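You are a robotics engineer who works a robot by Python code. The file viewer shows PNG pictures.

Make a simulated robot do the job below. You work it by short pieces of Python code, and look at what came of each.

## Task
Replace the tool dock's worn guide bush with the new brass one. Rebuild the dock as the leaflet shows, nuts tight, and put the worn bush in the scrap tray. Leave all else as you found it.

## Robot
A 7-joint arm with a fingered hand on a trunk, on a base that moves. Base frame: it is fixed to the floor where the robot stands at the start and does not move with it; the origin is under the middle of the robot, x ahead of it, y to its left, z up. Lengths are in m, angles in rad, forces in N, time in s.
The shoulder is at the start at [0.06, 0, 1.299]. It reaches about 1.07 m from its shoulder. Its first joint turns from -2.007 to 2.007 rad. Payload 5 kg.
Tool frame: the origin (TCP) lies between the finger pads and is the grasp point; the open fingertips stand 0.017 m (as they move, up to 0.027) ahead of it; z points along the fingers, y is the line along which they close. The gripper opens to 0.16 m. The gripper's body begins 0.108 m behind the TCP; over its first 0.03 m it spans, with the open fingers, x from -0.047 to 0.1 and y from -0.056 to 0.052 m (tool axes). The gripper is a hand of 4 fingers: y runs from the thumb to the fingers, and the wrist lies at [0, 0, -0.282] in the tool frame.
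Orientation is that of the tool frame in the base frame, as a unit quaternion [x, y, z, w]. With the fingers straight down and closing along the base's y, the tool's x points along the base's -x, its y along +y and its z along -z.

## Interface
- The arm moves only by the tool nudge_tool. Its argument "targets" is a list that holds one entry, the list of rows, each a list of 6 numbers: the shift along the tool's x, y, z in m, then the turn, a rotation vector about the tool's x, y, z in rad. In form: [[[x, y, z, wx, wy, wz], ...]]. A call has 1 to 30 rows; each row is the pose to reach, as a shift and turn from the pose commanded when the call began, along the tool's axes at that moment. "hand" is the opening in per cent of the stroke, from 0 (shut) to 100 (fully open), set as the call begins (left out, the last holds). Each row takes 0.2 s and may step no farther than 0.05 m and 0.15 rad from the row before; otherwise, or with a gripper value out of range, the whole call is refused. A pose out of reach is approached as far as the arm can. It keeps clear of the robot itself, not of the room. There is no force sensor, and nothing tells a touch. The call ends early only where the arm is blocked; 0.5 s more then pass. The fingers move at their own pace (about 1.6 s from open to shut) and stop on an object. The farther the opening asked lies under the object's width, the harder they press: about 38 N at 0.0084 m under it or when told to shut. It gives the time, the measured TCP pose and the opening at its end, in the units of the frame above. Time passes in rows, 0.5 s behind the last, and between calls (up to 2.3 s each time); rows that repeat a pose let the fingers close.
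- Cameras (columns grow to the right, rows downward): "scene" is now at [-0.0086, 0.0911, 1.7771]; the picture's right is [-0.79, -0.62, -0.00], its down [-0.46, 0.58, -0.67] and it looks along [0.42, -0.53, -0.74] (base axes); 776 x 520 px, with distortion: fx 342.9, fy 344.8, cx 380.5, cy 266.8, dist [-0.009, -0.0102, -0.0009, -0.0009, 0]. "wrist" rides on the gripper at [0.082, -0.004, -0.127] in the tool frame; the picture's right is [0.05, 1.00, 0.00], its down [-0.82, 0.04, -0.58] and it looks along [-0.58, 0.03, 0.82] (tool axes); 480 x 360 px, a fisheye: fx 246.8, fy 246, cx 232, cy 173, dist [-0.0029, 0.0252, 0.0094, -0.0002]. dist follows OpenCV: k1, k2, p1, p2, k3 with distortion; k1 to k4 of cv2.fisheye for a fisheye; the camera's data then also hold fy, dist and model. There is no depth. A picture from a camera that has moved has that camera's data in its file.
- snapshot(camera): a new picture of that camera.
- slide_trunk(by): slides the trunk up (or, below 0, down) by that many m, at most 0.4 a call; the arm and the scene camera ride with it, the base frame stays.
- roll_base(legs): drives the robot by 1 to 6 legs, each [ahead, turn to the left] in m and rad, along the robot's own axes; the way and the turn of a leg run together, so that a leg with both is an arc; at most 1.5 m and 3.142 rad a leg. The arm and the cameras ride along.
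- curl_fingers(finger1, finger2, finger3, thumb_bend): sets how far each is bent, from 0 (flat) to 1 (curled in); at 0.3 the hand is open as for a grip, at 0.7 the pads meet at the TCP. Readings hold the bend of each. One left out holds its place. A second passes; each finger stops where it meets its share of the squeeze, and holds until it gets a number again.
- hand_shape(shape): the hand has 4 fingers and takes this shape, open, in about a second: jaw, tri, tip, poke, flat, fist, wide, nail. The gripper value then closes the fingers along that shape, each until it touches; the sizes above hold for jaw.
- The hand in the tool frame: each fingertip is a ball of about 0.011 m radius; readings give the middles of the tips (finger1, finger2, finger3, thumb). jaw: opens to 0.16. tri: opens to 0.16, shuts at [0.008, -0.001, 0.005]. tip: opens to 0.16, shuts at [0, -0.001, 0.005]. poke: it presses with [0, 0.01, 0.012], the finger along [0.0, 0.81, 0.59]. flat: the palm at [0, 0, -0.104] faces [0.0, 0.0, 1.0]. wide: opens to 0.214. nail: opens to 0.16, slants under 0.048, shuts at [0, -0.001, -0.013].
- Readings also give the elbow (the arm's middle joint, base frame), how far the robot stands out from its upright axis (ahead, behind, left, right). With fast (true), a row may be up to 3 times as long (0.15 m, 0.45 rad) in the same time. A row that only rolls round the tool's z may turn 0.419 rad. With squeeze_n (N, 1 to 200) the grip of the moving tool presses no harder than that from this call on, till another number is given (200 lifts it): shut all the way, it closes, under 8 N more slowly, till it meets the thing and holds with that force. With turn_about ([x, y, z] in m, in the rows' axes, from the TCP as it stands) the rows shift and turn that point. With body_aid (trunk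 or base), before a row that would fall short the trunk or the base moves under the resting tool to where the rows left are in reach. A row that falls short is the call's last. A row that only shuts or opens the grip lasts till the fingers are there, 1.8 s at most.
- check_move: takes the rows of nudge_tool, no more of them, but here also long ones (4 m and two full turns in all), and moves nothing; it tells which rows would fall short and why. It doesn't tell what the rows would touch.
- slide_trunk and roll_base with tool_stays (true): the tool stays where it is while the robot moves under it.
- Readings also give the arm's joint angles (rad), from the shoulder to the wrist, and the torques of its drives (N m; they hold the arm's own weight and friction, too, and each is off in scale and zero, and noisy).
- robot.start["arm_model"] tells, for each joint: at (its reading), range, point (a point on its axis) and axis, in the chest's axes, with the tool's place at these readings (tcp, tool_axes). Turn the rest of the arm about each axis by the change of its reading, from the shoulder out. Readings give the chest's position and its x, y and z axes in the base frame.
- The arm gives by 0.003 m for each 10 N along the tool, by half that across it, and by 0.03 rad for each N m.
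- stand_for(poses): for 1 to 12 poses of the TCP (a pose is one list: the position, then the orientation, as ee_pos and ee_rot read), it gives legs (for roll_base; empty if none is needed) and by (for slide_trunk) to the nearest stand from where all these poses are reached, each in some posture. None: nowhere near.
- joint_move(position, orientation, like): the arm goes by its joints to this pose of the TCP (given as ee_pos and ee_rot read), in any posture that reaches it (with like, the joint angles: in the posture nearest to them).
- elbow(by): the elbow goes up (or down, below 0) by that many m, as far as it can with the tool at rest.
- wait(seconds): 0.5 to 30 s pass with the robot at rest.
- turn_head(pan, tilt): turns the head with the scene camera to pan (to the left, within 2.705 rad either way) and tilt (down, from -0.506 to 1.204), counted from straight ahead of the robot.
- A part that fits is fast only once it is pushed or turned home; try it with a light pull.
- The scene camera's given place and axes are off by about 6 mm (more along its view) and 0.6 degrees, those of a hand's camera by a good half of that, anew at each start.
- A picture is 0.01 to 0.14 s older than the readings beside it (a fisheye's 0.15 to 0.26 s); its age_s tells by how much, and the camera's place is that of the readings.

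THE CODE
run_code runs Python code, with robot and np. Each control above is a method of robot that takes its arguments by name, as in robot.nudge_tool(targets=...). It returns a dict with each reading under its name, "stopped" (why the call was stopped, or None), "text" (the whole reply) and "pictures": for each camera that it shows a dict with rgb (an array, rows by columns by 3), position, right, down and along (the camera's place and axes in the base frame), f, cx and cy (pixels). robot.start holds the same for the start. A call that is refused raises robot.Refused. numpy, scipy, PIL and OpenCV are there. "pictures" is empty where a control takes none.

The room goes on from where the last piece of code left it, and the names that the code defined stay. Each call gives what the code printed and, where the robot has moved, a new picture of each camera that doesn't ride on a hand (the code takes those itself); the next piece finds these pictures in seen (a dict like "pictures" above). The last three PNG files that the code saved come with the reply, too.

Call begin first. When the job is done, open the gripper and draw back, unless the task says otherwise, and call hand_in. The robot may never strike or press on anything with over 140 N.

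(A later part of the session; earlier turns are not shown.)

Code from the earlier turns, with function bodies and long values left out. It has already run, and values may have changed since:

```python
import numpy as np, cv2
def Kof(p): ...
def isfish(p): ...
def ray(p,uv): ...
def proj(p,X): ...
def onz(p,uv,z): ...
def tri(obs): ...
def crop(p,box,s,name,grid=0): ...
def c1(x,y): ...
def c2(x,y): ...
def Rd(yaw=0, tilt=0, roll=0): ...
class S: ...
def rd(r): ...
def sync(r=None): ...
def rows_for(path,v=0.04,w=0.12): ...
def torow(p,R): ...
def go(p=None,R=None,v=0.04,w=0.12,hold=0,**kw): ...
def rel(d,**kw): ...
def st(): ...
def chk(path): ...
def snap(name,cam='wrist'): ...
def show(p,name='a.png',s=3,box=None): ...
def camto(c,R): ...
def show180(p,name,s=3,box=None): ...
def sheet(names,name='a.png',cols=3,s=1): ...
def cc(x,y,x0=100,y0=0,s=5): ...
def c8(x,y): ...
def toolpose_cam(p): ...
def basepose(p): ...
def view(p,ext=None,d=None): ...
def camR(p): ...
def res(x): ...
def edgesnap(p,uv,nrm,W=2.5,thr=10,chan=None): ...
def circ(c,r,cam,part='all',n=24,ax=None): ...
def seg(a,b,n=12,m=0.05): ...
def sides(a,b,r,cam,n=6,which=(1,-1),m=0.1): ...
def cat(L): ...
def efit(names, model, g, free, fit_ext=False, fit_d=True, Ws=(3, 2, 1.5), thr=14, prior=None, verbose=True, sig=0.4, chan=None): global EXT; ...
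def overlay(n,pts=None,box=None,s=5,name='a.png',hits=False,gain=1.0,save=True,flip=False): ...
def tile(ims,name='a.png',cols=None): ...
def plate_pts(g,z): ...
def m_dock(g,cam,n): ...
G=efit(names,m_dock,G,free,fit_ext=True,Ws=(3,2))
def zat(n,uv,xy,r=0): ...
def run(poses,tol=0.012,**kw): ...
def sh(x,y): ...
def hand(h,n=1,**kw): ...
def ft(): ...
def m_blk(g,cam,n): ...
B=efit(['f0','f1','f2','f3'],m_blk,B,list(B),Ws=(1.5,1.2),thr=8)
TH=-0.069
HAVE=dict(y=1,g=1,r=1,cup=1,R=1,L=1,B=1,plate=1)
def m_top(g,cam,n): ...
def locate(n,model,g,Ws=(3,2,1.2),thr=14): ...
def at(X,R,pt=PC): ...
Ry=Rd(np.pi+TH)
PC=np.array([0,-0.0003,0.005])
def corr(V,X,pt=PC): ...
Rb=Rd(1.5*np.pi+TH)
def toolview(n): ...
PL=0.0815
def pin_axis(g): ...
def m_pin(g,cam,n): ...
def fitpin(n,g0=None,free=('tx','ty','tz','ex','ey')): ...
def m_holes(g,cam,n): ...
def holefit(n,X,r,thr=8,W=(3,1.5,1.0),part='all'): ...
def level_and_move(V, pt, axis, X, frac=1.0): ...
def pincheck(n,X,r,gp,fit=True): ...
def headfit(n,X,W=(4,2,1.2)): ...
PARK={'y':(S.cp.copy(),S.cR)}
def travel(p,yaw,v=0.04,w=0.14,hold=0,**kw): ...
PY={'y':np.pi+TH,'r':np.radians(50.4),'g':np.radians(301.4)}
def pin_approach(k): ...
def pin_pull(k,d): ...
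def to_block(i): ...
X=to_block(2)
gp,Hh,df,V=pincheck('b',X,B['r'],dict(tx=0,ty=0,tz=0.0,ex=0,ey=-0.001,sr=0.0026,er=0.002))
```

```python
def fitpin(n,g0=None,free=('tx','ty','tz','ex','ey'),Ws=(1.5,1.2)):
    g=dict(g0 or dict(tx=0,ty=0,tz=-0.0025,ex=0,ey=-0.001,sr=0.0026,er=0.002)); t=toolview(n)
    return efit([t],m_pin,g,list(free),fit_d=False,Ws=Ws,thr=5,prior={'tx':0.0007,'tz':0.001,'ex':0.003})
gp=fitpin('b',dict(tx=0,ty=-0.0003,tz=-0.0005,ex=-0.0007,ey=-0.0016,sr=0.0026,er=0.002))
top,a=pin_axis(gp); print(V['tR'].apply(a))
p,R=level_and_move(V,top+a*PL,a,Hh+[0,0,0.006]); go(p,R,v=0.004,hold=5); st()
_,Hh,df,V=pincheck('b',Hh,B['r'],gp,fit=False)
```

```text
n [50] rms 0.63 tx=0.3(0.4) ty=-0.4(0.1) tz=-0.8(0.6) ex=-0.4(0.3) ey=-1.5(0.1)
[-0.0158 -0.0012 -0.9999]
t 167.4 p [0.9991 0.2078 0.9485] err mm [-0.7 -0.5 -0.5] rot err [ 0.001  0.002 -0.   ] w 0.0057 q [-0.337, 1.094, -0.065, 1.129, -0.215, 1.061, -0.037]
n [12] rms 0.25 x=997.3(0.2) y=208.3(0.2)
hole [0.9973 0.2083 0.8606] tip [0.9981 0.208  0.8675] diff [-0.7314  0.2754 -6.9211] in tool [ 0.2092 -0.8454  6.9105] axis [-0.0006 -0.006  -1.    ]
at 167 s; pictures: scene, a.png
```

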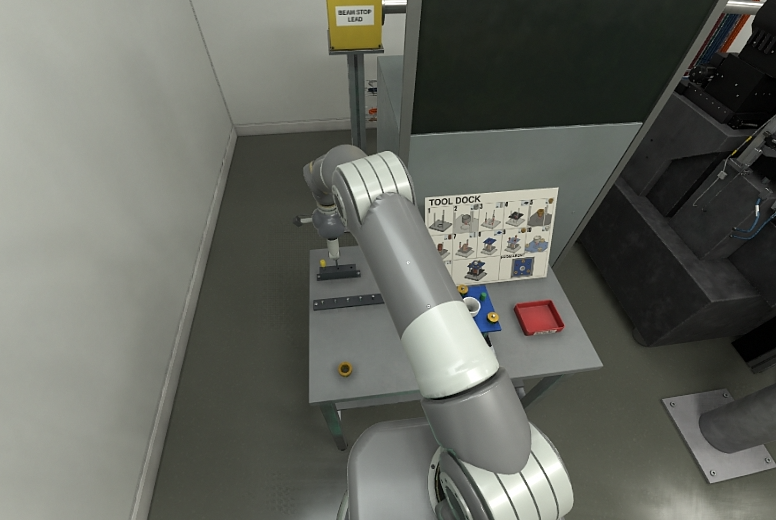

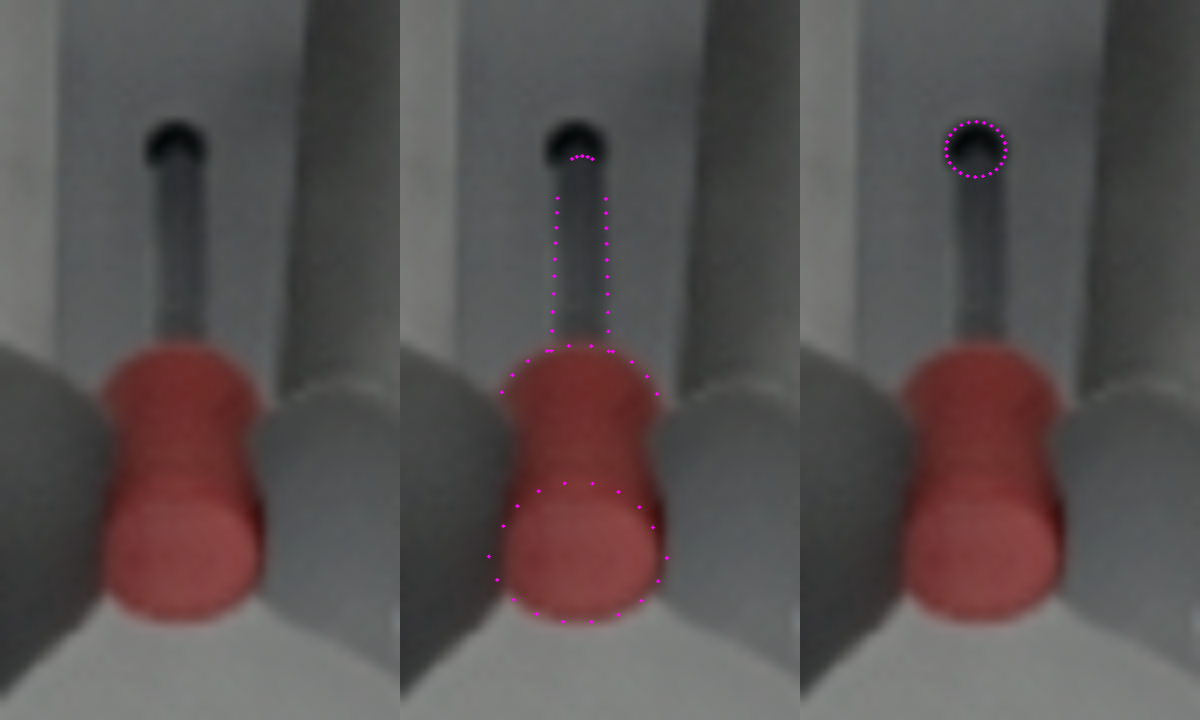

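```python
rel([-0.0009,0.0002,-0.004],v=0.002,hold=4)
_,Hh,df,V=pincheck('b',Hh,B['r'],gp,fit=False)
if np.linalg.norm(df[:2])<0.0012:
    rel([df[0]*0.6,df[1]*0.6,df[2]-0.004],v=0.0015,hold=3); _,Hh,df,V=pincheck('b',Hh,B['r'],gp,fit=False); ft()
```

```text
n [12] rms 0.35 x=997.7(0.2) y=207.0(0.2)
hole [0.9977 0.207  0.8606] tip [0.9975 0.2067 0.8649] diff [ 0.2178  0.3415 -4.3231] in tool [0.3456 0.1319 4.3262] axis [-0.0002 -0.006  -1.    ]
n [13] rms 0.35 x=997.8(0.2) y=208.0(0.2)
hole [0.9978 0.208  0.8606] tip [0.9971 0.2081 0.8559] diff [ 0.7083 -0.057   4.6199] in tool [ 0.0043  0.7753 -4.6095] axis [-0.0005 -0.0055 -1.    ]
w 0.0057 bend [0.05, 0.69, 0.05, 0.68] [[30.3, 120.5, -12.1], [-0.2, 13.2, 5.8], [-30.0, 121.5, -11.9], [0.4, -17.3, 4.7]]
at 171 s; pictures: scene, a.png
```

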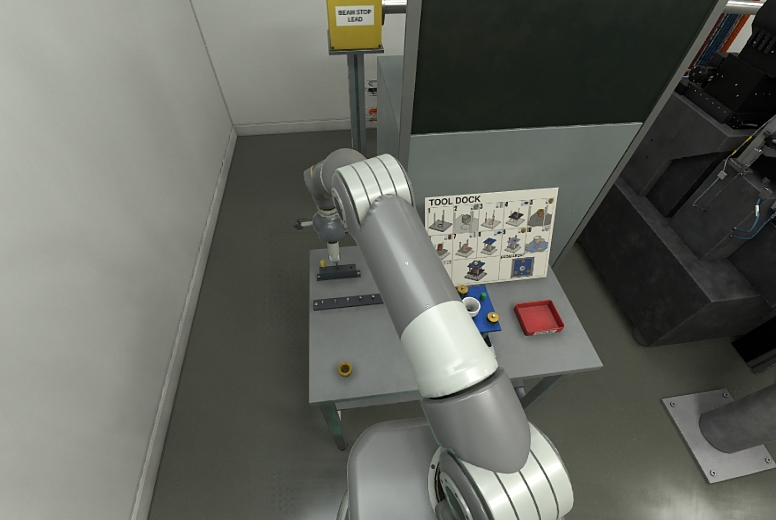

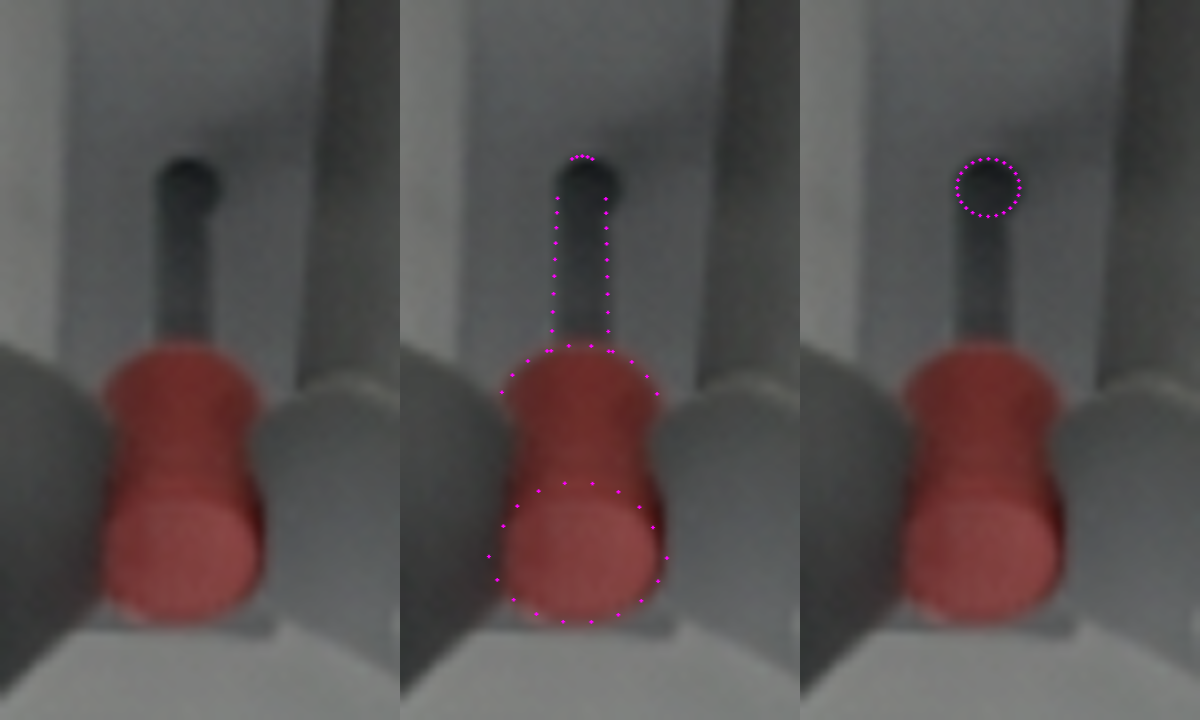

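```python
rel([0.0003,0,-0.028],v=0.004,hold=1); snap('b'); hand(22,n=3); snap('c'); PARK['r']=(S.cp.copy(),S.cR)
tile([overlay(n,None,s=5,box=(180,90,280,190),save=False,gain=1.3) for n in 'bc'],'w.png')
def pin_approach(k,z=0.987):
    R=Rd(PY[k]); X=np.array([G[k+'x'],G[k+'y']])
    travel(at([*X,1.10],R),PY[k]); go(at([*X,1.015],R),v=0.015,hold=4)
    snap('a'); V=locate('a',m_top,G); d=corr(V,[*X,z]); print('corr',d); assert np.linalg.norm(d[:2])<0.004
    rel(d,v=0.008,hold=4); st()
    snap('a'); V=locate('a',m_top,G); d=corr(V,[*X,z]); print('left',d*1e3)
    overlay('a',m_top(G,V['position'],'a')[0],s=4,box=(100,40,370,230)); return d
rel([0,0,0.06],v=0.015); rel([-0.05,-0.02,0.12])
travel([0.80,0.08,1.12],1.55*np.pi)
d=pin_approach('g')
```

```text
a hits 115 d [ 0.  -0.   0.4  0.5  0.7 -0.1] true-cmd mm [-0.3  1.  -0.3] rot [ 1.3 -3.3  0. ]
corr [-0.0005 -0.0015 -0.0277]
t 184.8 p [ 0.7331 -0.1667  0.9942] err mm [0.5 0.  1.9] rot err [-0.    -0.     0.001] w 0.0357 q [0.356, 0.579, -0.054, 2.042, -0.098, 0.606, -1.237]
a hits 111 d [-0.2 -0.4 -1.  -0.7  1.1  0.6] true-cmd mm [-0.5 -0.7  1.5] rot [-1.3  0.8  0.5]
left [ 0.1907  1.7436 -1.8139]
at 185 s; pictures: scene, w.png, a.png
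```

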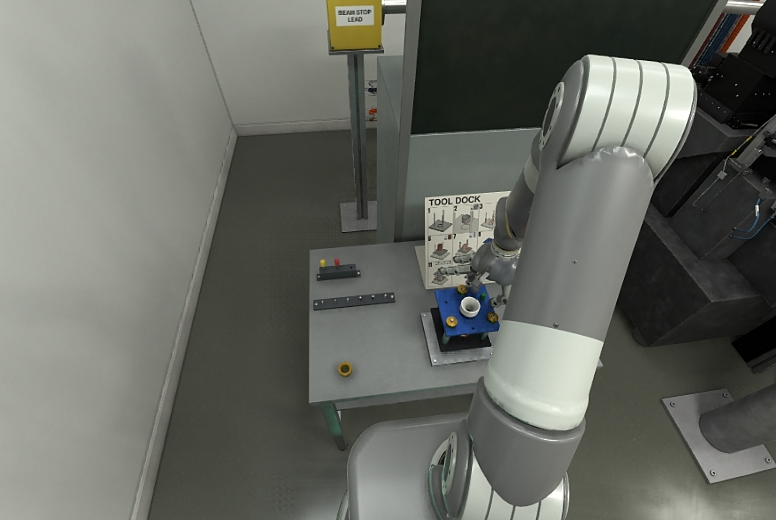

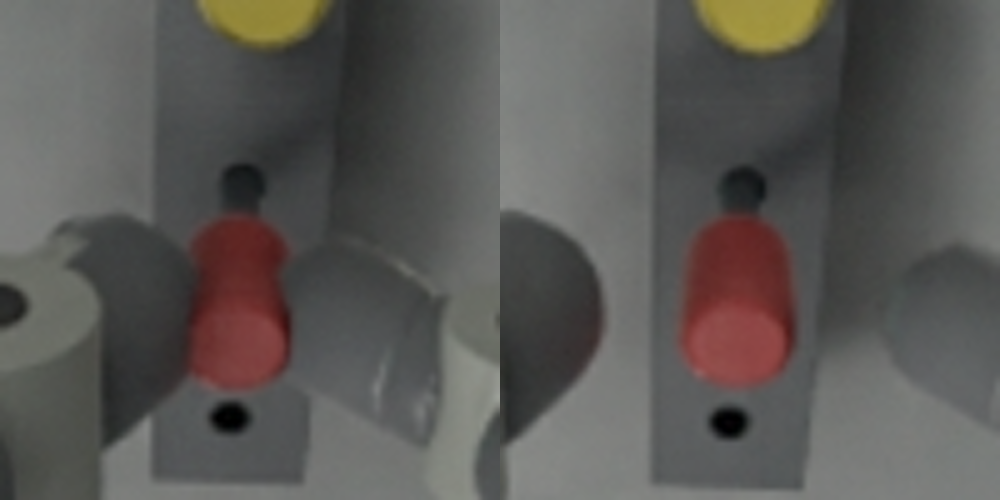

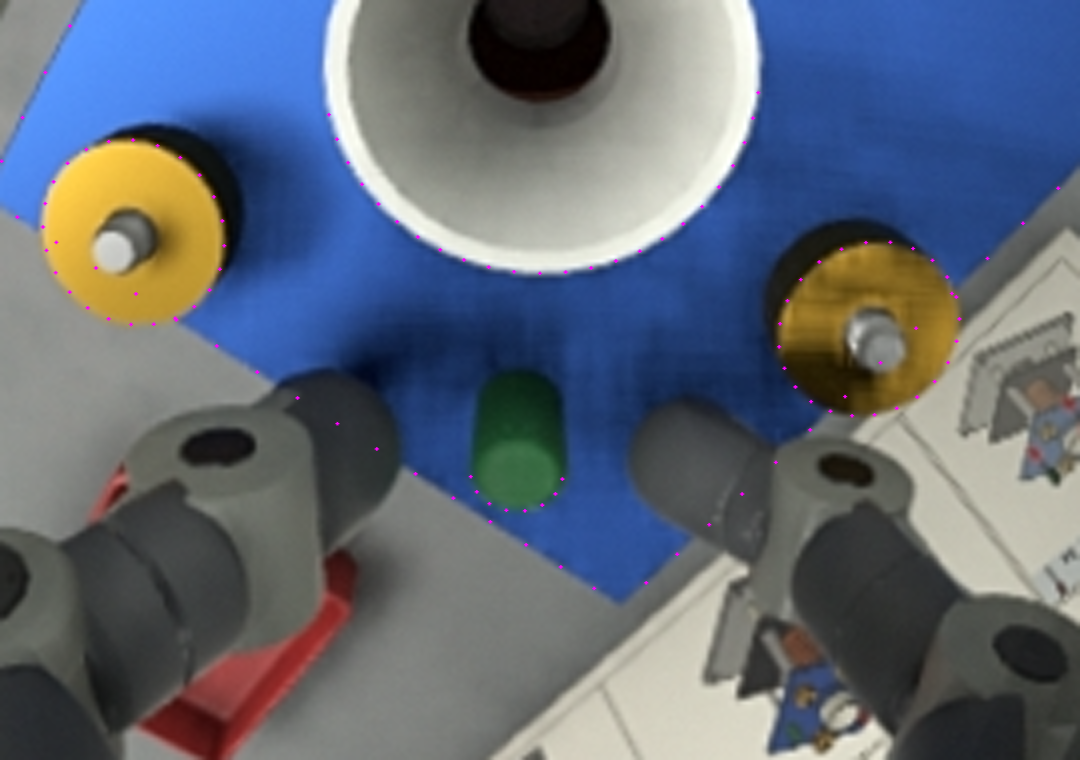

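```python
rel(d*0.8,hold=3); snap('a'); V=locate('a',m_top,G); print(corr(V,[G['gx'],G['gy'],0.987])*1e3)
hand(7,n=1,squeeze_n=10); hand(7,n=5); ft(); snap('a')
rel([0,0,0.042],v=0.006,hold=5); ft(); snap('b')
tile([overlay(n,None,s=6,box=(170,90,290,190),save=False,gain=1.3) for n in 'ab'])
```

```text
a hits 113 d [-0.4 -0.4 -0.2  0.   1.7 -0.6] true-cmd mm [-0.8 -0.9  2.9] rot [-1.9  2.4 -0. ]
[ 0.3052  0.4675 -1.7884]
w 0.0106 bend [0.18, 0.68, 0.18, 0.68] [[30.0, 106.5, -1.5], [-0.3, 15.2, 5.3], [-29.6, 106.1, -1.1], [0.2, -15.5, 2.9]]
w 0.0113 bend [0.01, 0.67, 0.01, 0.67] [[29.9, 125.6, -14.7], [-0.6, 16.1, 6.2], [-29.6, 125.4, -15.3], [0.0, -18.1, 3.9]]
at 191 s; pictures: scene, a.png
```

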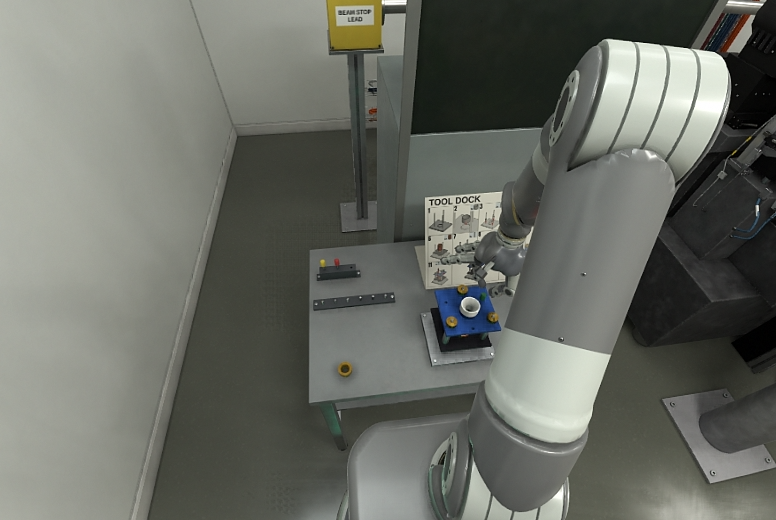

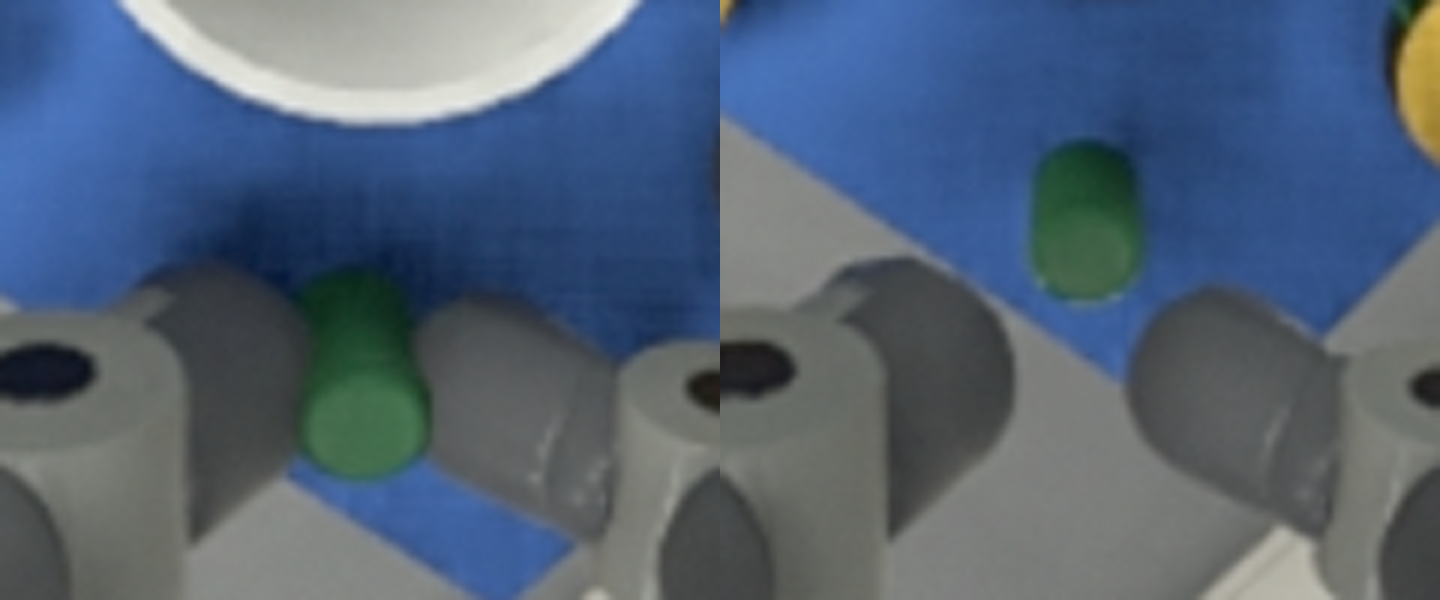

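```python
hand(20,n=2); rel([0,0,-0.043],v=0.008,hold=4); snap('a'); V=locate('a',m_top,G); d=corr(V,[G['gx'],G['gy'],0.987]); print(d*1e3)
if np.linalg.norm(d)>0.0008:
    rel(d*0.8,hold=3); snap('a'); V=locate('a',m_top,G); print(corr(V,[G['gx'],G['gy'],0.987])*1e3)
hand(0,n=1,squeeze_n=10); ft(); hand(0,n=5); ft(); snap('a')
rel([0,0,0.042],v=0.006,hold=5); ft(); snap('b')
tile([overlay(n,None,s=6,box=(170,90,290,190),save=False,gain=1.3) for n in 'ab'])
```

```text
a hits 109 d [-0.2 -0.8 -0.5  1.1  2.7  0.5] true-cmd mm [-2.1 -1.2  3.9] rot [-0.9  1.3  0.2]
[ 1.63    0.8536 -1.7247]
a hits 106 d [-0.9 -0.7  0.2  0.7  2.   0. ] true-cmd mm [-2.6 -1.7  3.8] rot [-1.5  4.4 -0.9]
[ 0.8701  0.6209 -0.2905]
w 0.0177 bend [0.02, 0.66, 0.01, 0.65] [[30.1, 124.6, -14.3], [-0.3, 18.5, 5.2], [-30.2, 125.2, -14.9], [0.2, -22.1, 4.2]]
w 0.0052 bend [0.12, 0.7, 0.11, 0.68] [[30.1, 113.3, -6.6], [0.0, 10.6, 6.0], [-30.1, 113.9, -6.3], [-1.0, -14.9, 2.5]]
w 0.0056 bend [0.27, 0.7, 0.23, 0.68] [[29.1, 94.3, 4.2], [0.1, 10.4, 6.3], [-29.8, 99.1, 2.4], [0.1, -16.4, 2.8]]
at 200 s; pictures: scene, a.png
```

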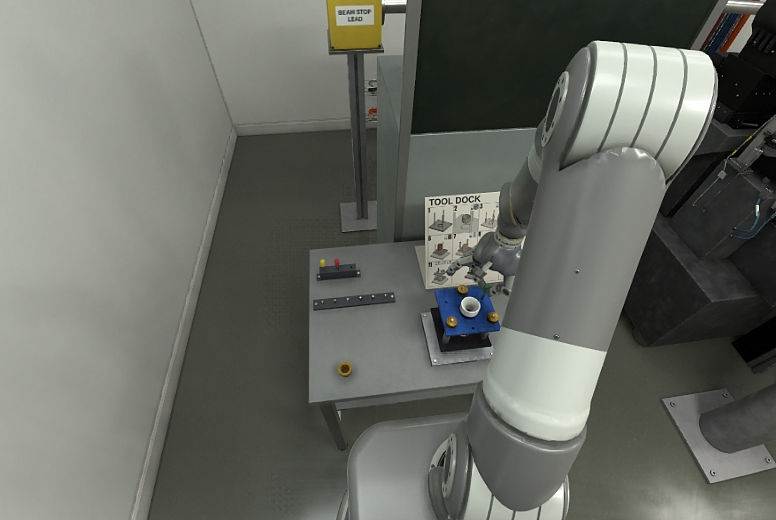

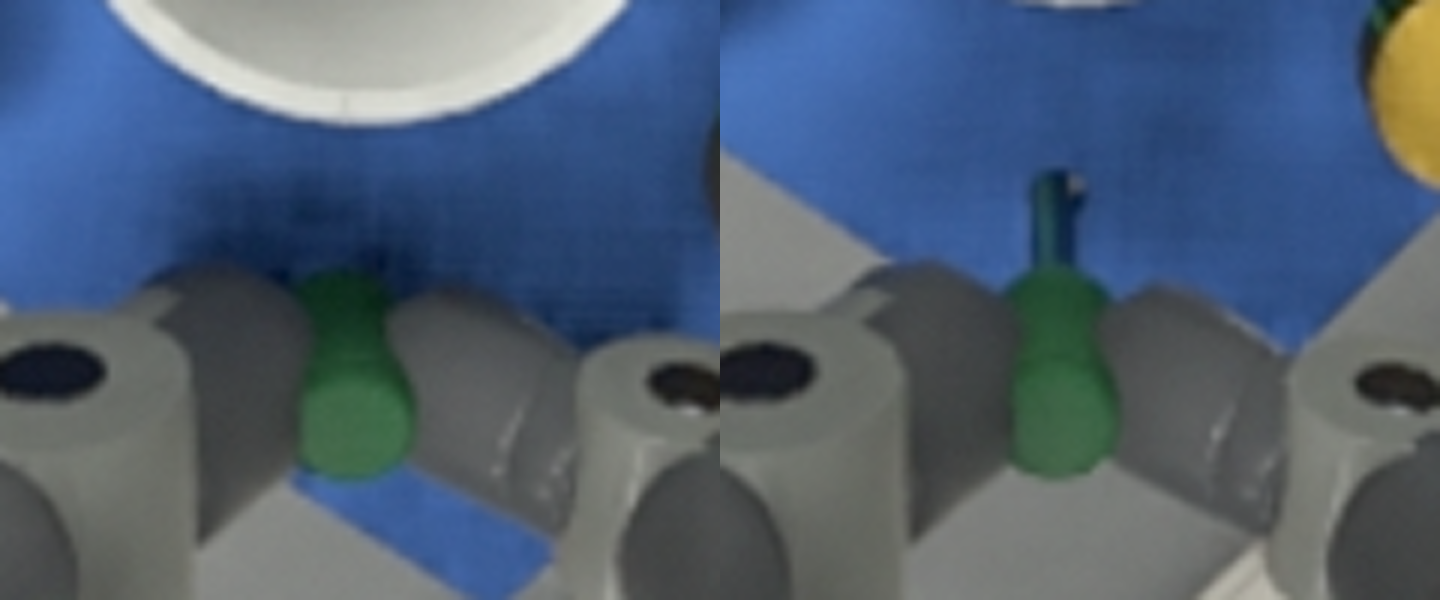

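```python
HAVE['g']=0
rel([0,0,0.036],v=0.007,hold=4); snap('g_out'); locate('g_out',m_top,G); ft()
rel([0,0,0.06],v=0.02,hold=4); snap('g_out2'); locate('g_out2',m_top,G); ft()
X=to_block(3)
gp,Hh,df,V=pincheck('b',X,B['r'],dict(tx=0,ty=0,tz=-0.002,ex=0,ey=-0.0015,sr=0.0026,er=0.002))
```

```text
g_out hits 110 d [-0.2  0.5  0.1  0.1  1.1  0.6] true-cmd mm [-2.   0.  -0.2] rot [ 0.9 -2.6  0.4]
w 0.0056 bend [0.27, 0.7, 0.23, 0.68] [[29.1, 94.3, 4.2], [0.1, 10.4, 6.3], [-29.8, 99.1, 2.4], [0.1, -16.4, 2.8]]
g_out2 hits 115 d [ 0.3 -0.   1.   0.6 -1.   0.1] true-cmd mm [-2.1  0.3  0.9] rot [ 0.9 -4.   0.5]
w 0.004 bend [0.27, 0.7, 0.26, 0.68] [[29.1, 94.3, 4.2], [0.0, 10.7, 6.5], [-30.3, 95.3, 3.5], [0.7, -15.1, 3.0]]
t 210.2 p [0.9942 0.1628 0.9566] err mm [-1.2  0.8 -1.5] rot err [ 0.004 -0.002 -0.   ] w 0.0036 q [-0.269, 1.047, -0.056, 1.19, -0.216, 1.054, -0.098]
w 0.0036 bend [0.27, 0.7, 0.26, 0.68] [[29.1, 94.3, 4.2], [0.0, 10.7, 6.5], [-30.3, 95.3, 3.5], [0.7, -15.1, 3.0]]
n [22] rms 0.67 tx=-0.1(0.4) ty=0.0(0.2) tz=-1.9(0.7) ex=-2.6(0.8) ey=-1.8(0.3)
n [16] rms 0.20 x=994.8(0.1) y=163.1(0.1)
hole [0.9948 0.1631 0.8606] tip [0.9921 0.1604 0.879 ] diff [  2.6658   2.6719 -18.4056] in tool [ 2.8015  2.4533 18.4158] axis [-0.0229 -0.0264 -0.9994]
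at 210 s; pictures: scene, a.png
```

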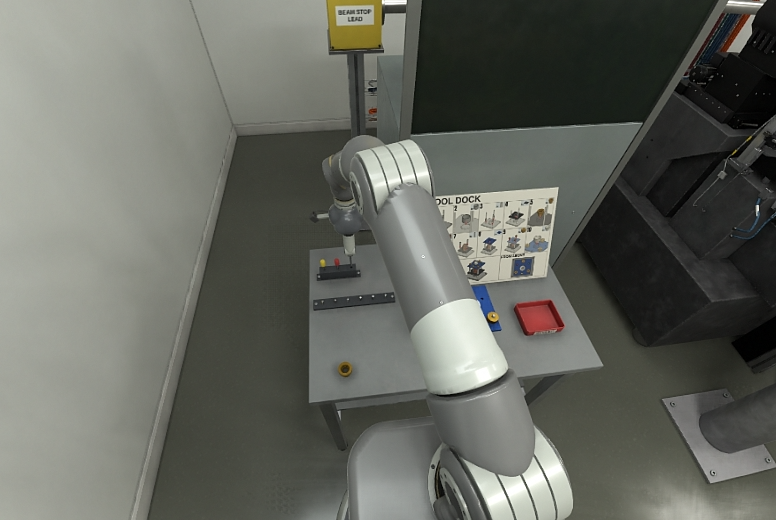

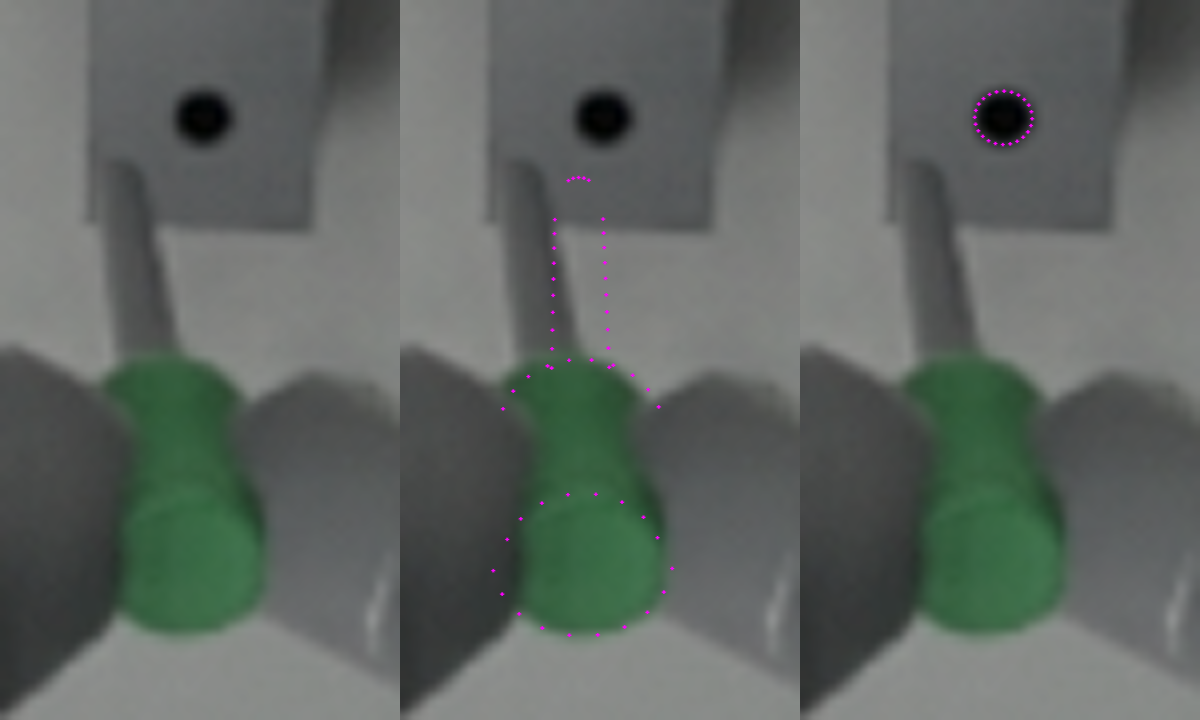

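```python
gp=fitpin('b',dict(tx=0,ty=0.0003,tz=-0.002,ex=0,ey=-0.0085,sr=0.0026,er=0.002),Ws=(2,1.5,1.2))
top,a=pin_axis(gp); print(V['tR'].apply(a))
p,R=level_and_move(V,top+a*PL,a,Hh+[0,0,0.013]); go(p,R,v=0.003,w=0.03,hold=5); st(); ft()
gp,Hh,df,V=pincheck('b',Hh,B['r'],gp)
```

```text
n [46] rms 0.74 tx=0.1(0.4) ty=0.4(0.2) tz=-2.3(0.6) ex=-0.3(0.3) ey=-8.5(0.2)
[-0.1078  0.0055 -0.9942]
t 212.5 p [0.994  0.1623 0.9523] err mm [-2.1 -0.1 -0. ] rot err [-0.001  0.    -0.   ] w 0.0037 q [-0.29, 0.991, -0.065, 1.332, -0.171, 0.831, -0.005]
w 0.0037 bend [0.27, 0.7, 0.26, 0.68] [[29.1, 94.3, 4.2], [0.2, 9.9, 5.7], [-30.3, 95.3, 3.5], [0.7, -15.1, 3.0]]
n [42] rms 0.64 tx=-0.0(0.4) ty=0.3(0.1) tz=-2.3(0.6) ex=0.0(0.3) ey=-8.3(0.1)
n [16] rms 0.19 x=994.2(0.1) y=162.9(0.1)
hole [0.9942 0.1629 0.8606] tip [0.994  0.1626 0.8732] diff [  0.1473   0.3134 -12.6678] in tool [ 0.3198 -1.2355 12.6081] axis [ 0.0028  0.0012 -1.    ]
at 212 s; pictures: scene, a.png
```

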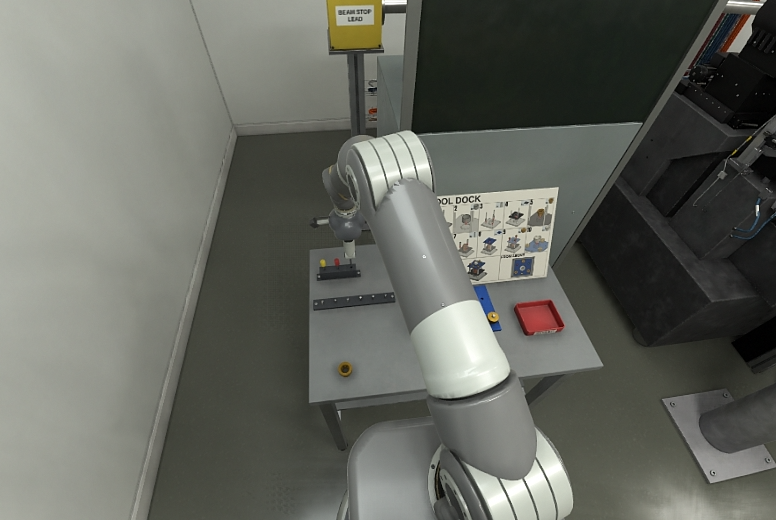

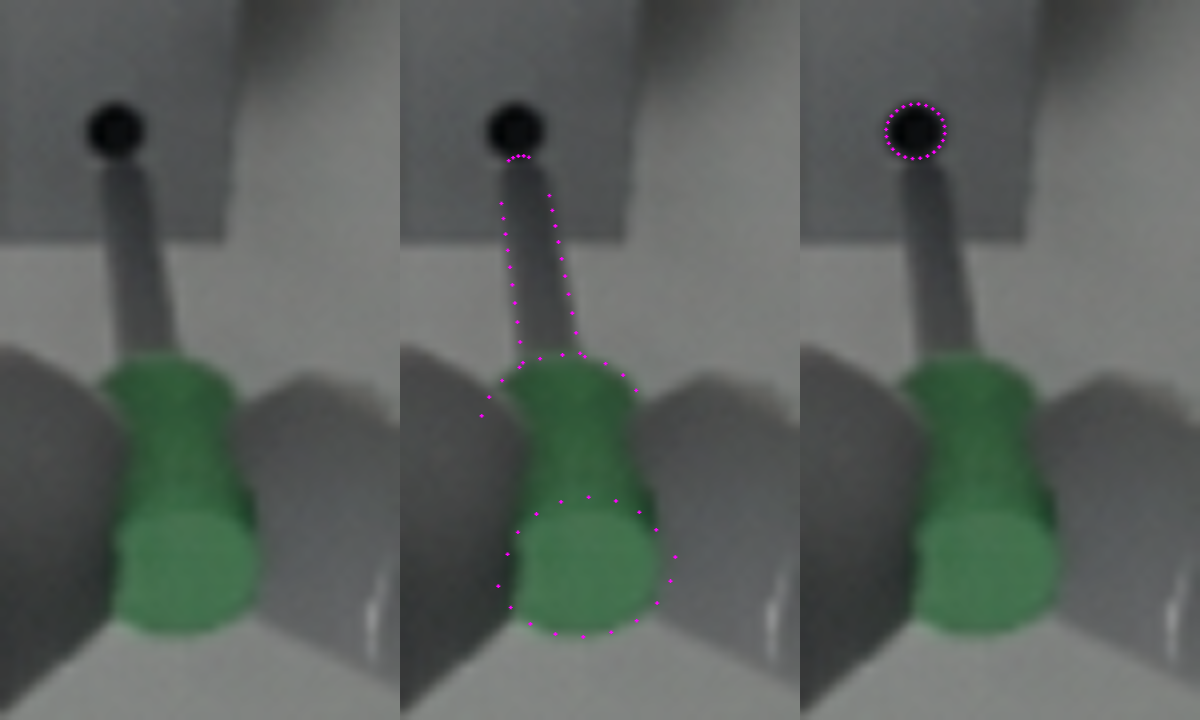

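```python
def pin_enter(Hh,r,gp,df):
    for it in range(5):
        dz=max(df[2]+0.003,-0.006) if df[2]<-0.0035 else 0
        rel([df[0]*0.7,df[1]*0.7,dz],v=0.002,hold=4)
        _,Hh,df,V=pincheck('b',Hh,r,gp,fit=False)
        if np.linalg.norm(df[:2])<0.0007 and df[2]>-0.005: break
    else: print('not aligned'); return Hh,df
    rel([df[0]*0.5,df[1]*0.5,df[2]-0.004],v=0.0015,hold=3); _,Hh,df,V=pincheck('b',Hh,r,gp,fit=False); ft()
    return Hh,df
Hh,df=pin_enter(Hh,B['r'],gp,df)
```

```text
n [15] rms 0.53 x=995.2(0.2) y=162.1(0.2)
hole [0.9952 0.1621 0.8606] tip [0.9952 0.1607 0.8674] diff [-0.043   1.3969 -6.8795] in tool [ 1.3886 -0.883   6.8244] axis [ 0.0033  0.0011 -1.    ]
n [13] rms 0.49 x=995.0(0.2) y=162.3(0.2)
hole [0.995  0.1623 0.8606] tip [0.9955 0.1632 0.8624] diff [-0.4111 -0.9038 -1.8544] in tool [-0.9304 -0.5444  1.8063] axis [ 0.0032  0.0008 -1.    ]
n [14] rms 0.43 x=994.7(0.2) y=163.0(0.2)
hole [0.9947 0.163  0.8606] tip [0.9949 0.1622 0.8628] diff [-0.2515  0.7725 -2.2877] in tool [ 0.7524 -0.5508  2.2415] axis [ 0.0035  0.0011 -1.    ]
n [13] rms 0.49 x=993.6(0.2) y=161.7(0.2)
hole [0.9936 0.1617 0.8606] tip [0.9942 0.1623 0.8637] diff [-0.5845 -0.6322 -3.1149] in tool [-0.6732 -0.8709  3.0385] axis [ 0.0032  0.0013 -1.    ]
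n [12] rms 0.57 x=994.4(0.2) y=161.7(0.2)
hole [0.9944 0.1617 0.8606] tip [0.9942 0.1624 0.8638] diff [ 0.1946 -0.6959 -3.2123] in tool [-0.6818 -0.104   3.2195] axis [ 0.0031  0.0013 -1.    ]
not aligned
at 219 s; pictures: scene, a.png
```

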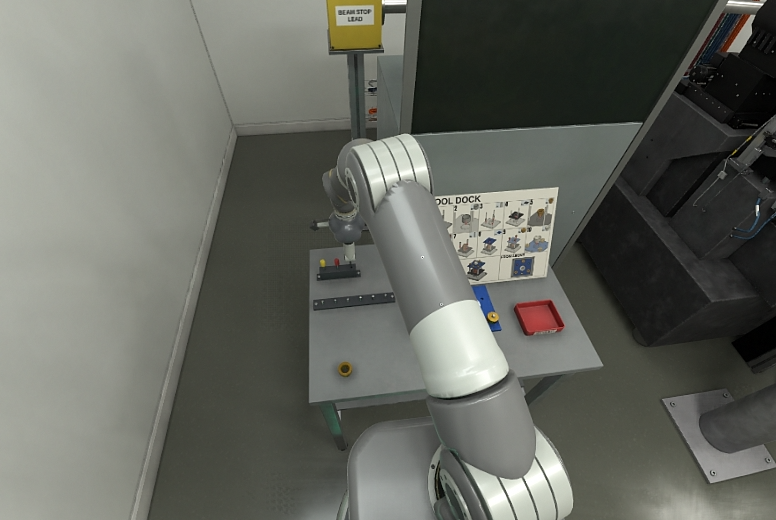

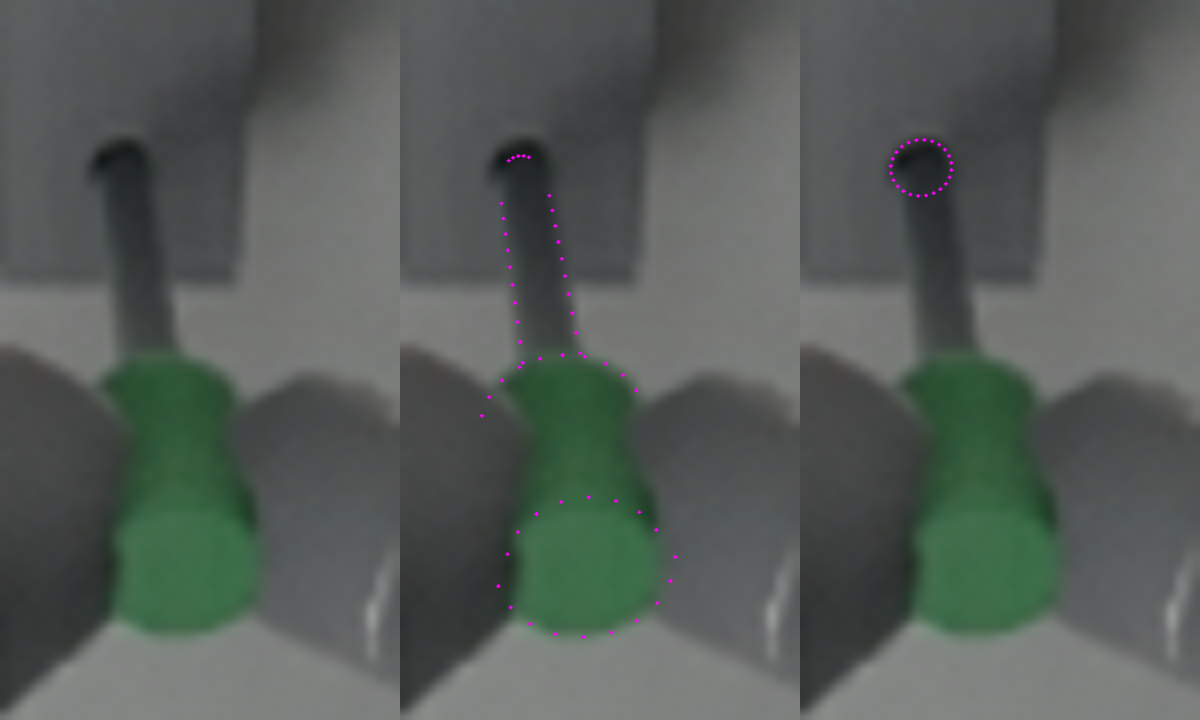

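```python
rel([0,-0.0002,-0.007],v=0.0015,hold=3); _,Hh,df,V=pincheck('b',Hh,B['r'],gp,fit=False); ft()
```

```text
n [12] rms 0.58 x=995.0(0.2) y=162.4(0.2)
hole [0.995  0.1624 0.8606] tip [0.9945 0.1627 0.8562] diff [ 0.4898 -0.2252  4.3687] in tool [-0.1853  0.9758 -4.2883] axis [ 0.004   0.0018 -1.    ]
w 0.0037 bend [0.27, 0.7, 0.26, 0.68] [[29.1, 94.3, 4.2], [0.2, 9.9, 5.7], [-30.3, 95.3, 3.5], [0.7, -15.1, 3.0]]
at 221 s; pictures: scene, a.png
```

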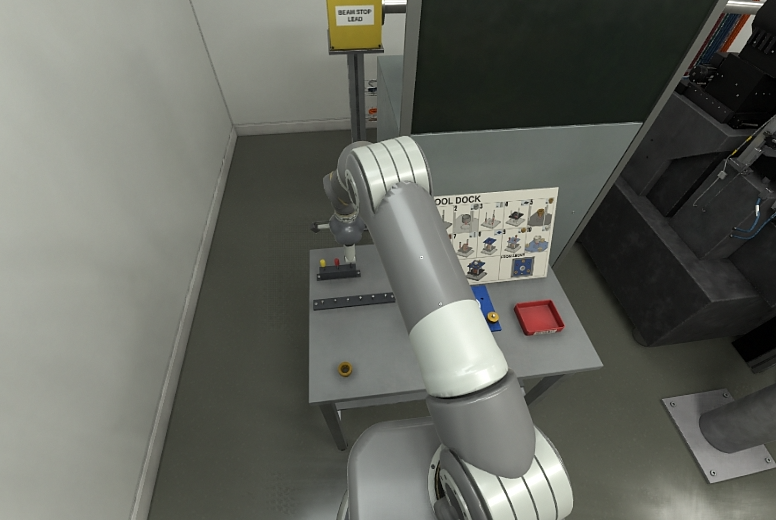

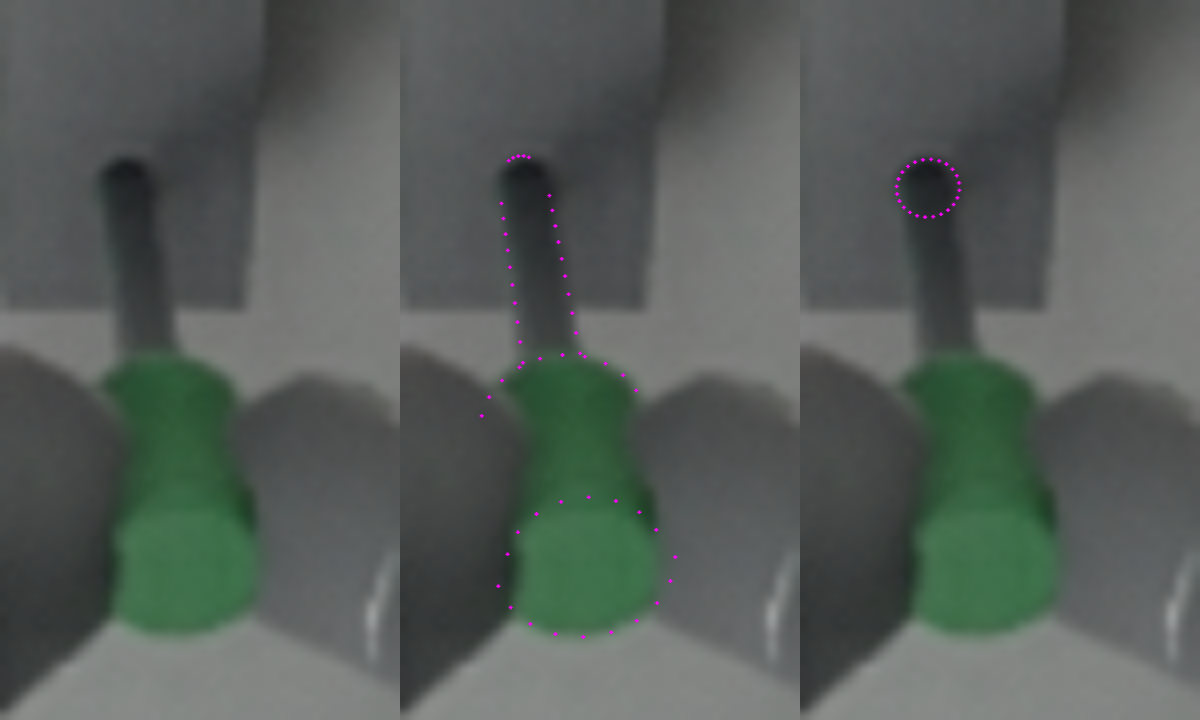

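```python
rel([0.0002,0,-0.027],v=0.004,hold=1); hand(22,n=3); snap('c'); PARK['g']=(S.cp.copy(),S.cR)
overlay('c',None,s=4,box=(160,40,300,200),name='w.png',gain=1.3)
rel([0,0,0.06],v=0.015); rel([-0.05,-0.02,0.12])
travel([0.80,0.05,1.12],1.25*np.pi,hand=44)
C=np.array([G['ux'],G['uy']])
travel(at([*C,1.10],Ry),np.pi+TH); go(at([*C,1.035],Ry),v=0.015,hold=4); ft()
snap('top_nopins'); V=locate('top_nopins',m_top,G); print(corr(V,[*C,1.035])*1e3)
go(at([*C,1.002],Ry),v=0.008,hold=4); st()
snap('a'); V=locate('a',m_top,G); d=corr(V,[*C,1.002]); print(d*1e3)
overlay('a',m_top(G,V['position'],'a')[0],s=4,box=(100,20,370,230))
```

```text
w 0.0697 bend [0.02, 0.52, 0.02, 0.53] [[30.0, 123.3, -12.7], [0.2, 45.4, 7.2], [-30.0, 123.6, -13.5], [-0.1, -46.6, 3.9]]
top_nopins hits 121 d [-0.2  1.4  0.7  0.1 -1.5  3.5] true-cmd mm [-1.8  0.  -0.4] rot [-1.6 -2.8  3.1]
[1.8746 0.9677 0.417 ]
t 235.5 p [ 0.6988 -0.1169  1.007 ] err mm [-1.2 -2.2  0. ] rot err [-0.002 -0.002 -0.001] w 0.0697 q [-0.024, 0.497, -0.4, 2.208, 0.25, 0.581, 0.723]
a hits 125 d [ 0.   0.3 -0.3 -1.3 -1.7  3.6] true-cmd mm [-1.2 -1.   0. ] rot [-1.9 -2.1  3.2]
[ 1.3062  1.9981 -0.043 ]
at 236 s; pictures: scene, w.png, a.png
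```

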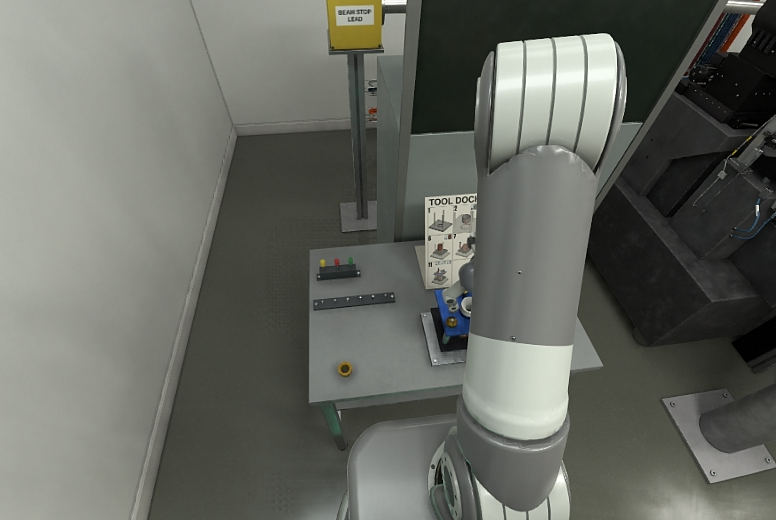

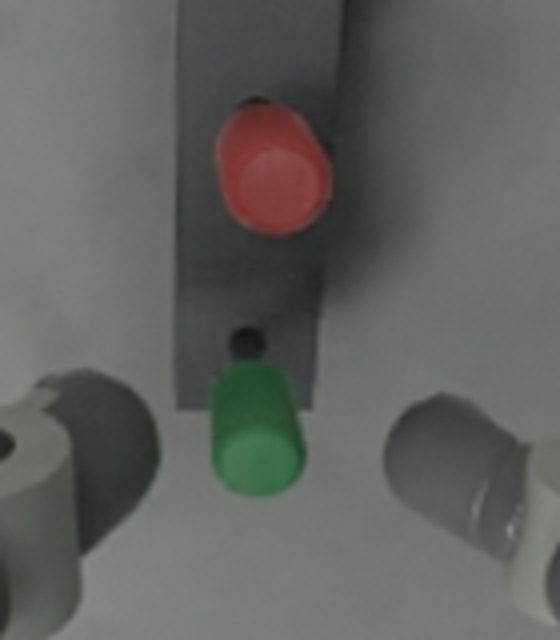

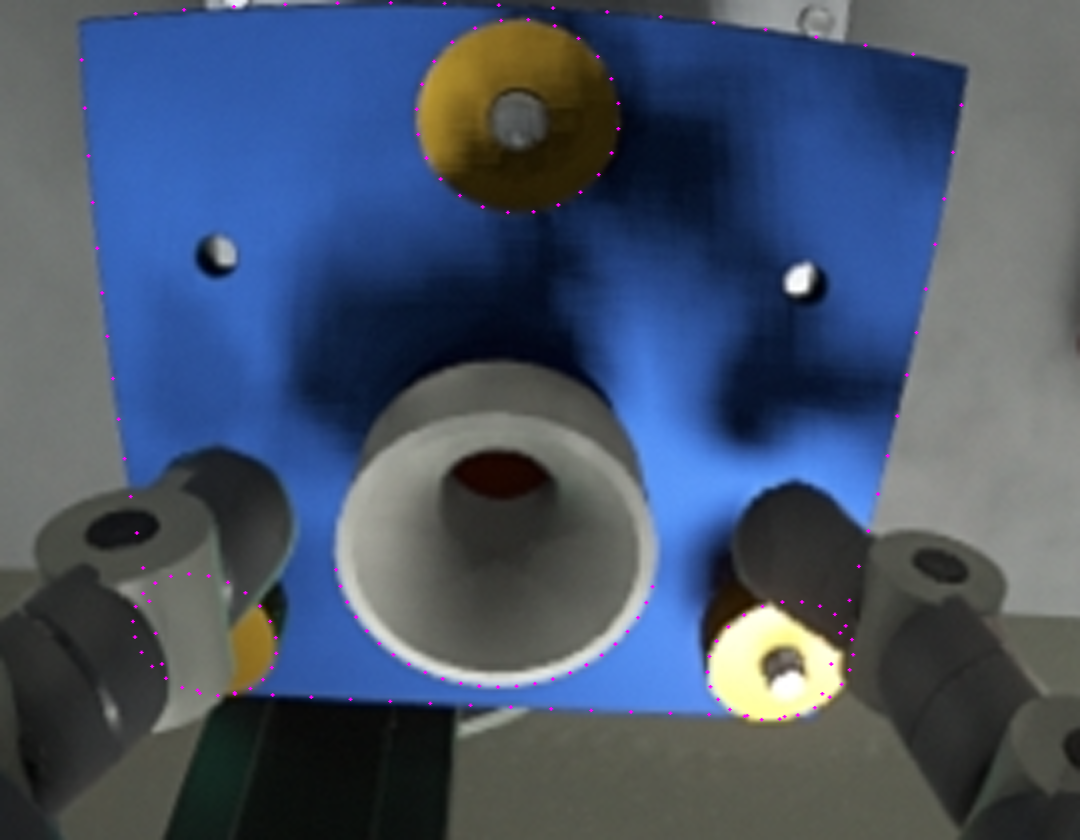

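```python
def at(X,R,pt=None): return np.array(X,float)-R.apply(PC if pt is None else pt)
rel(d*0.9,hold=4); snap('a'); V=locate('a',m_top,G); d=corr(V,[*C,1.002]); print(d*1e3)
hand(0,n=1,squeeze_n=10); ft(); hand(0,n=5); ft(); snap('cup_g'); locate('cup_g',m_top,G)
rel([0,0,0.012],v=0.004,hold=4); ft(); snap('b')
tile([overlay(n,None,s=5,box=(160,80,300,210),save=False) for n in ['cup_g','b']])
```

```text
a hits 127 d [ 0.   1.   0.4 -0.8 -1.6  5. ] true-cmd mm [-0.9  0.7 -0. ] rot [-3.  -2.5  4.5]
[-0.2327 -1.5088  0.0673]
w 0.0429 bend [0.15, 0.59, 0.13, 0.59] [[29.4, 109.2, -2.6], [0.8, 31.6, 6.7], [-30.1, 112.2, -4.4], [-0.1, -34.3, 3.7]]
w 0.0428 bend [0.25, 0.59, 0.27, 0.59] [[30.3, 97.3, 4.1], [0.8, 31.6, 6.7], [-30.3, 95.0, 5.3], [-0.1, -34.3, 3.7]]
cup_g hits 110 d [-0.  -0.   0.2 -1.3 -1.4  3.1] true-cmd mm [-0.9 -0.2 -0.4] rot [-3.4 -2.3  2.6]
w 0.0428 bend [0.26, 0.59, 0.27, 0.59] [[29.7, 95.4, 5.3], [0.8, 31.6, 6.7], [-30.3, 95.0, 5.3], [-0.1, -34.3, 3.7]]
at 242 s; pictures: scene, a.png
```

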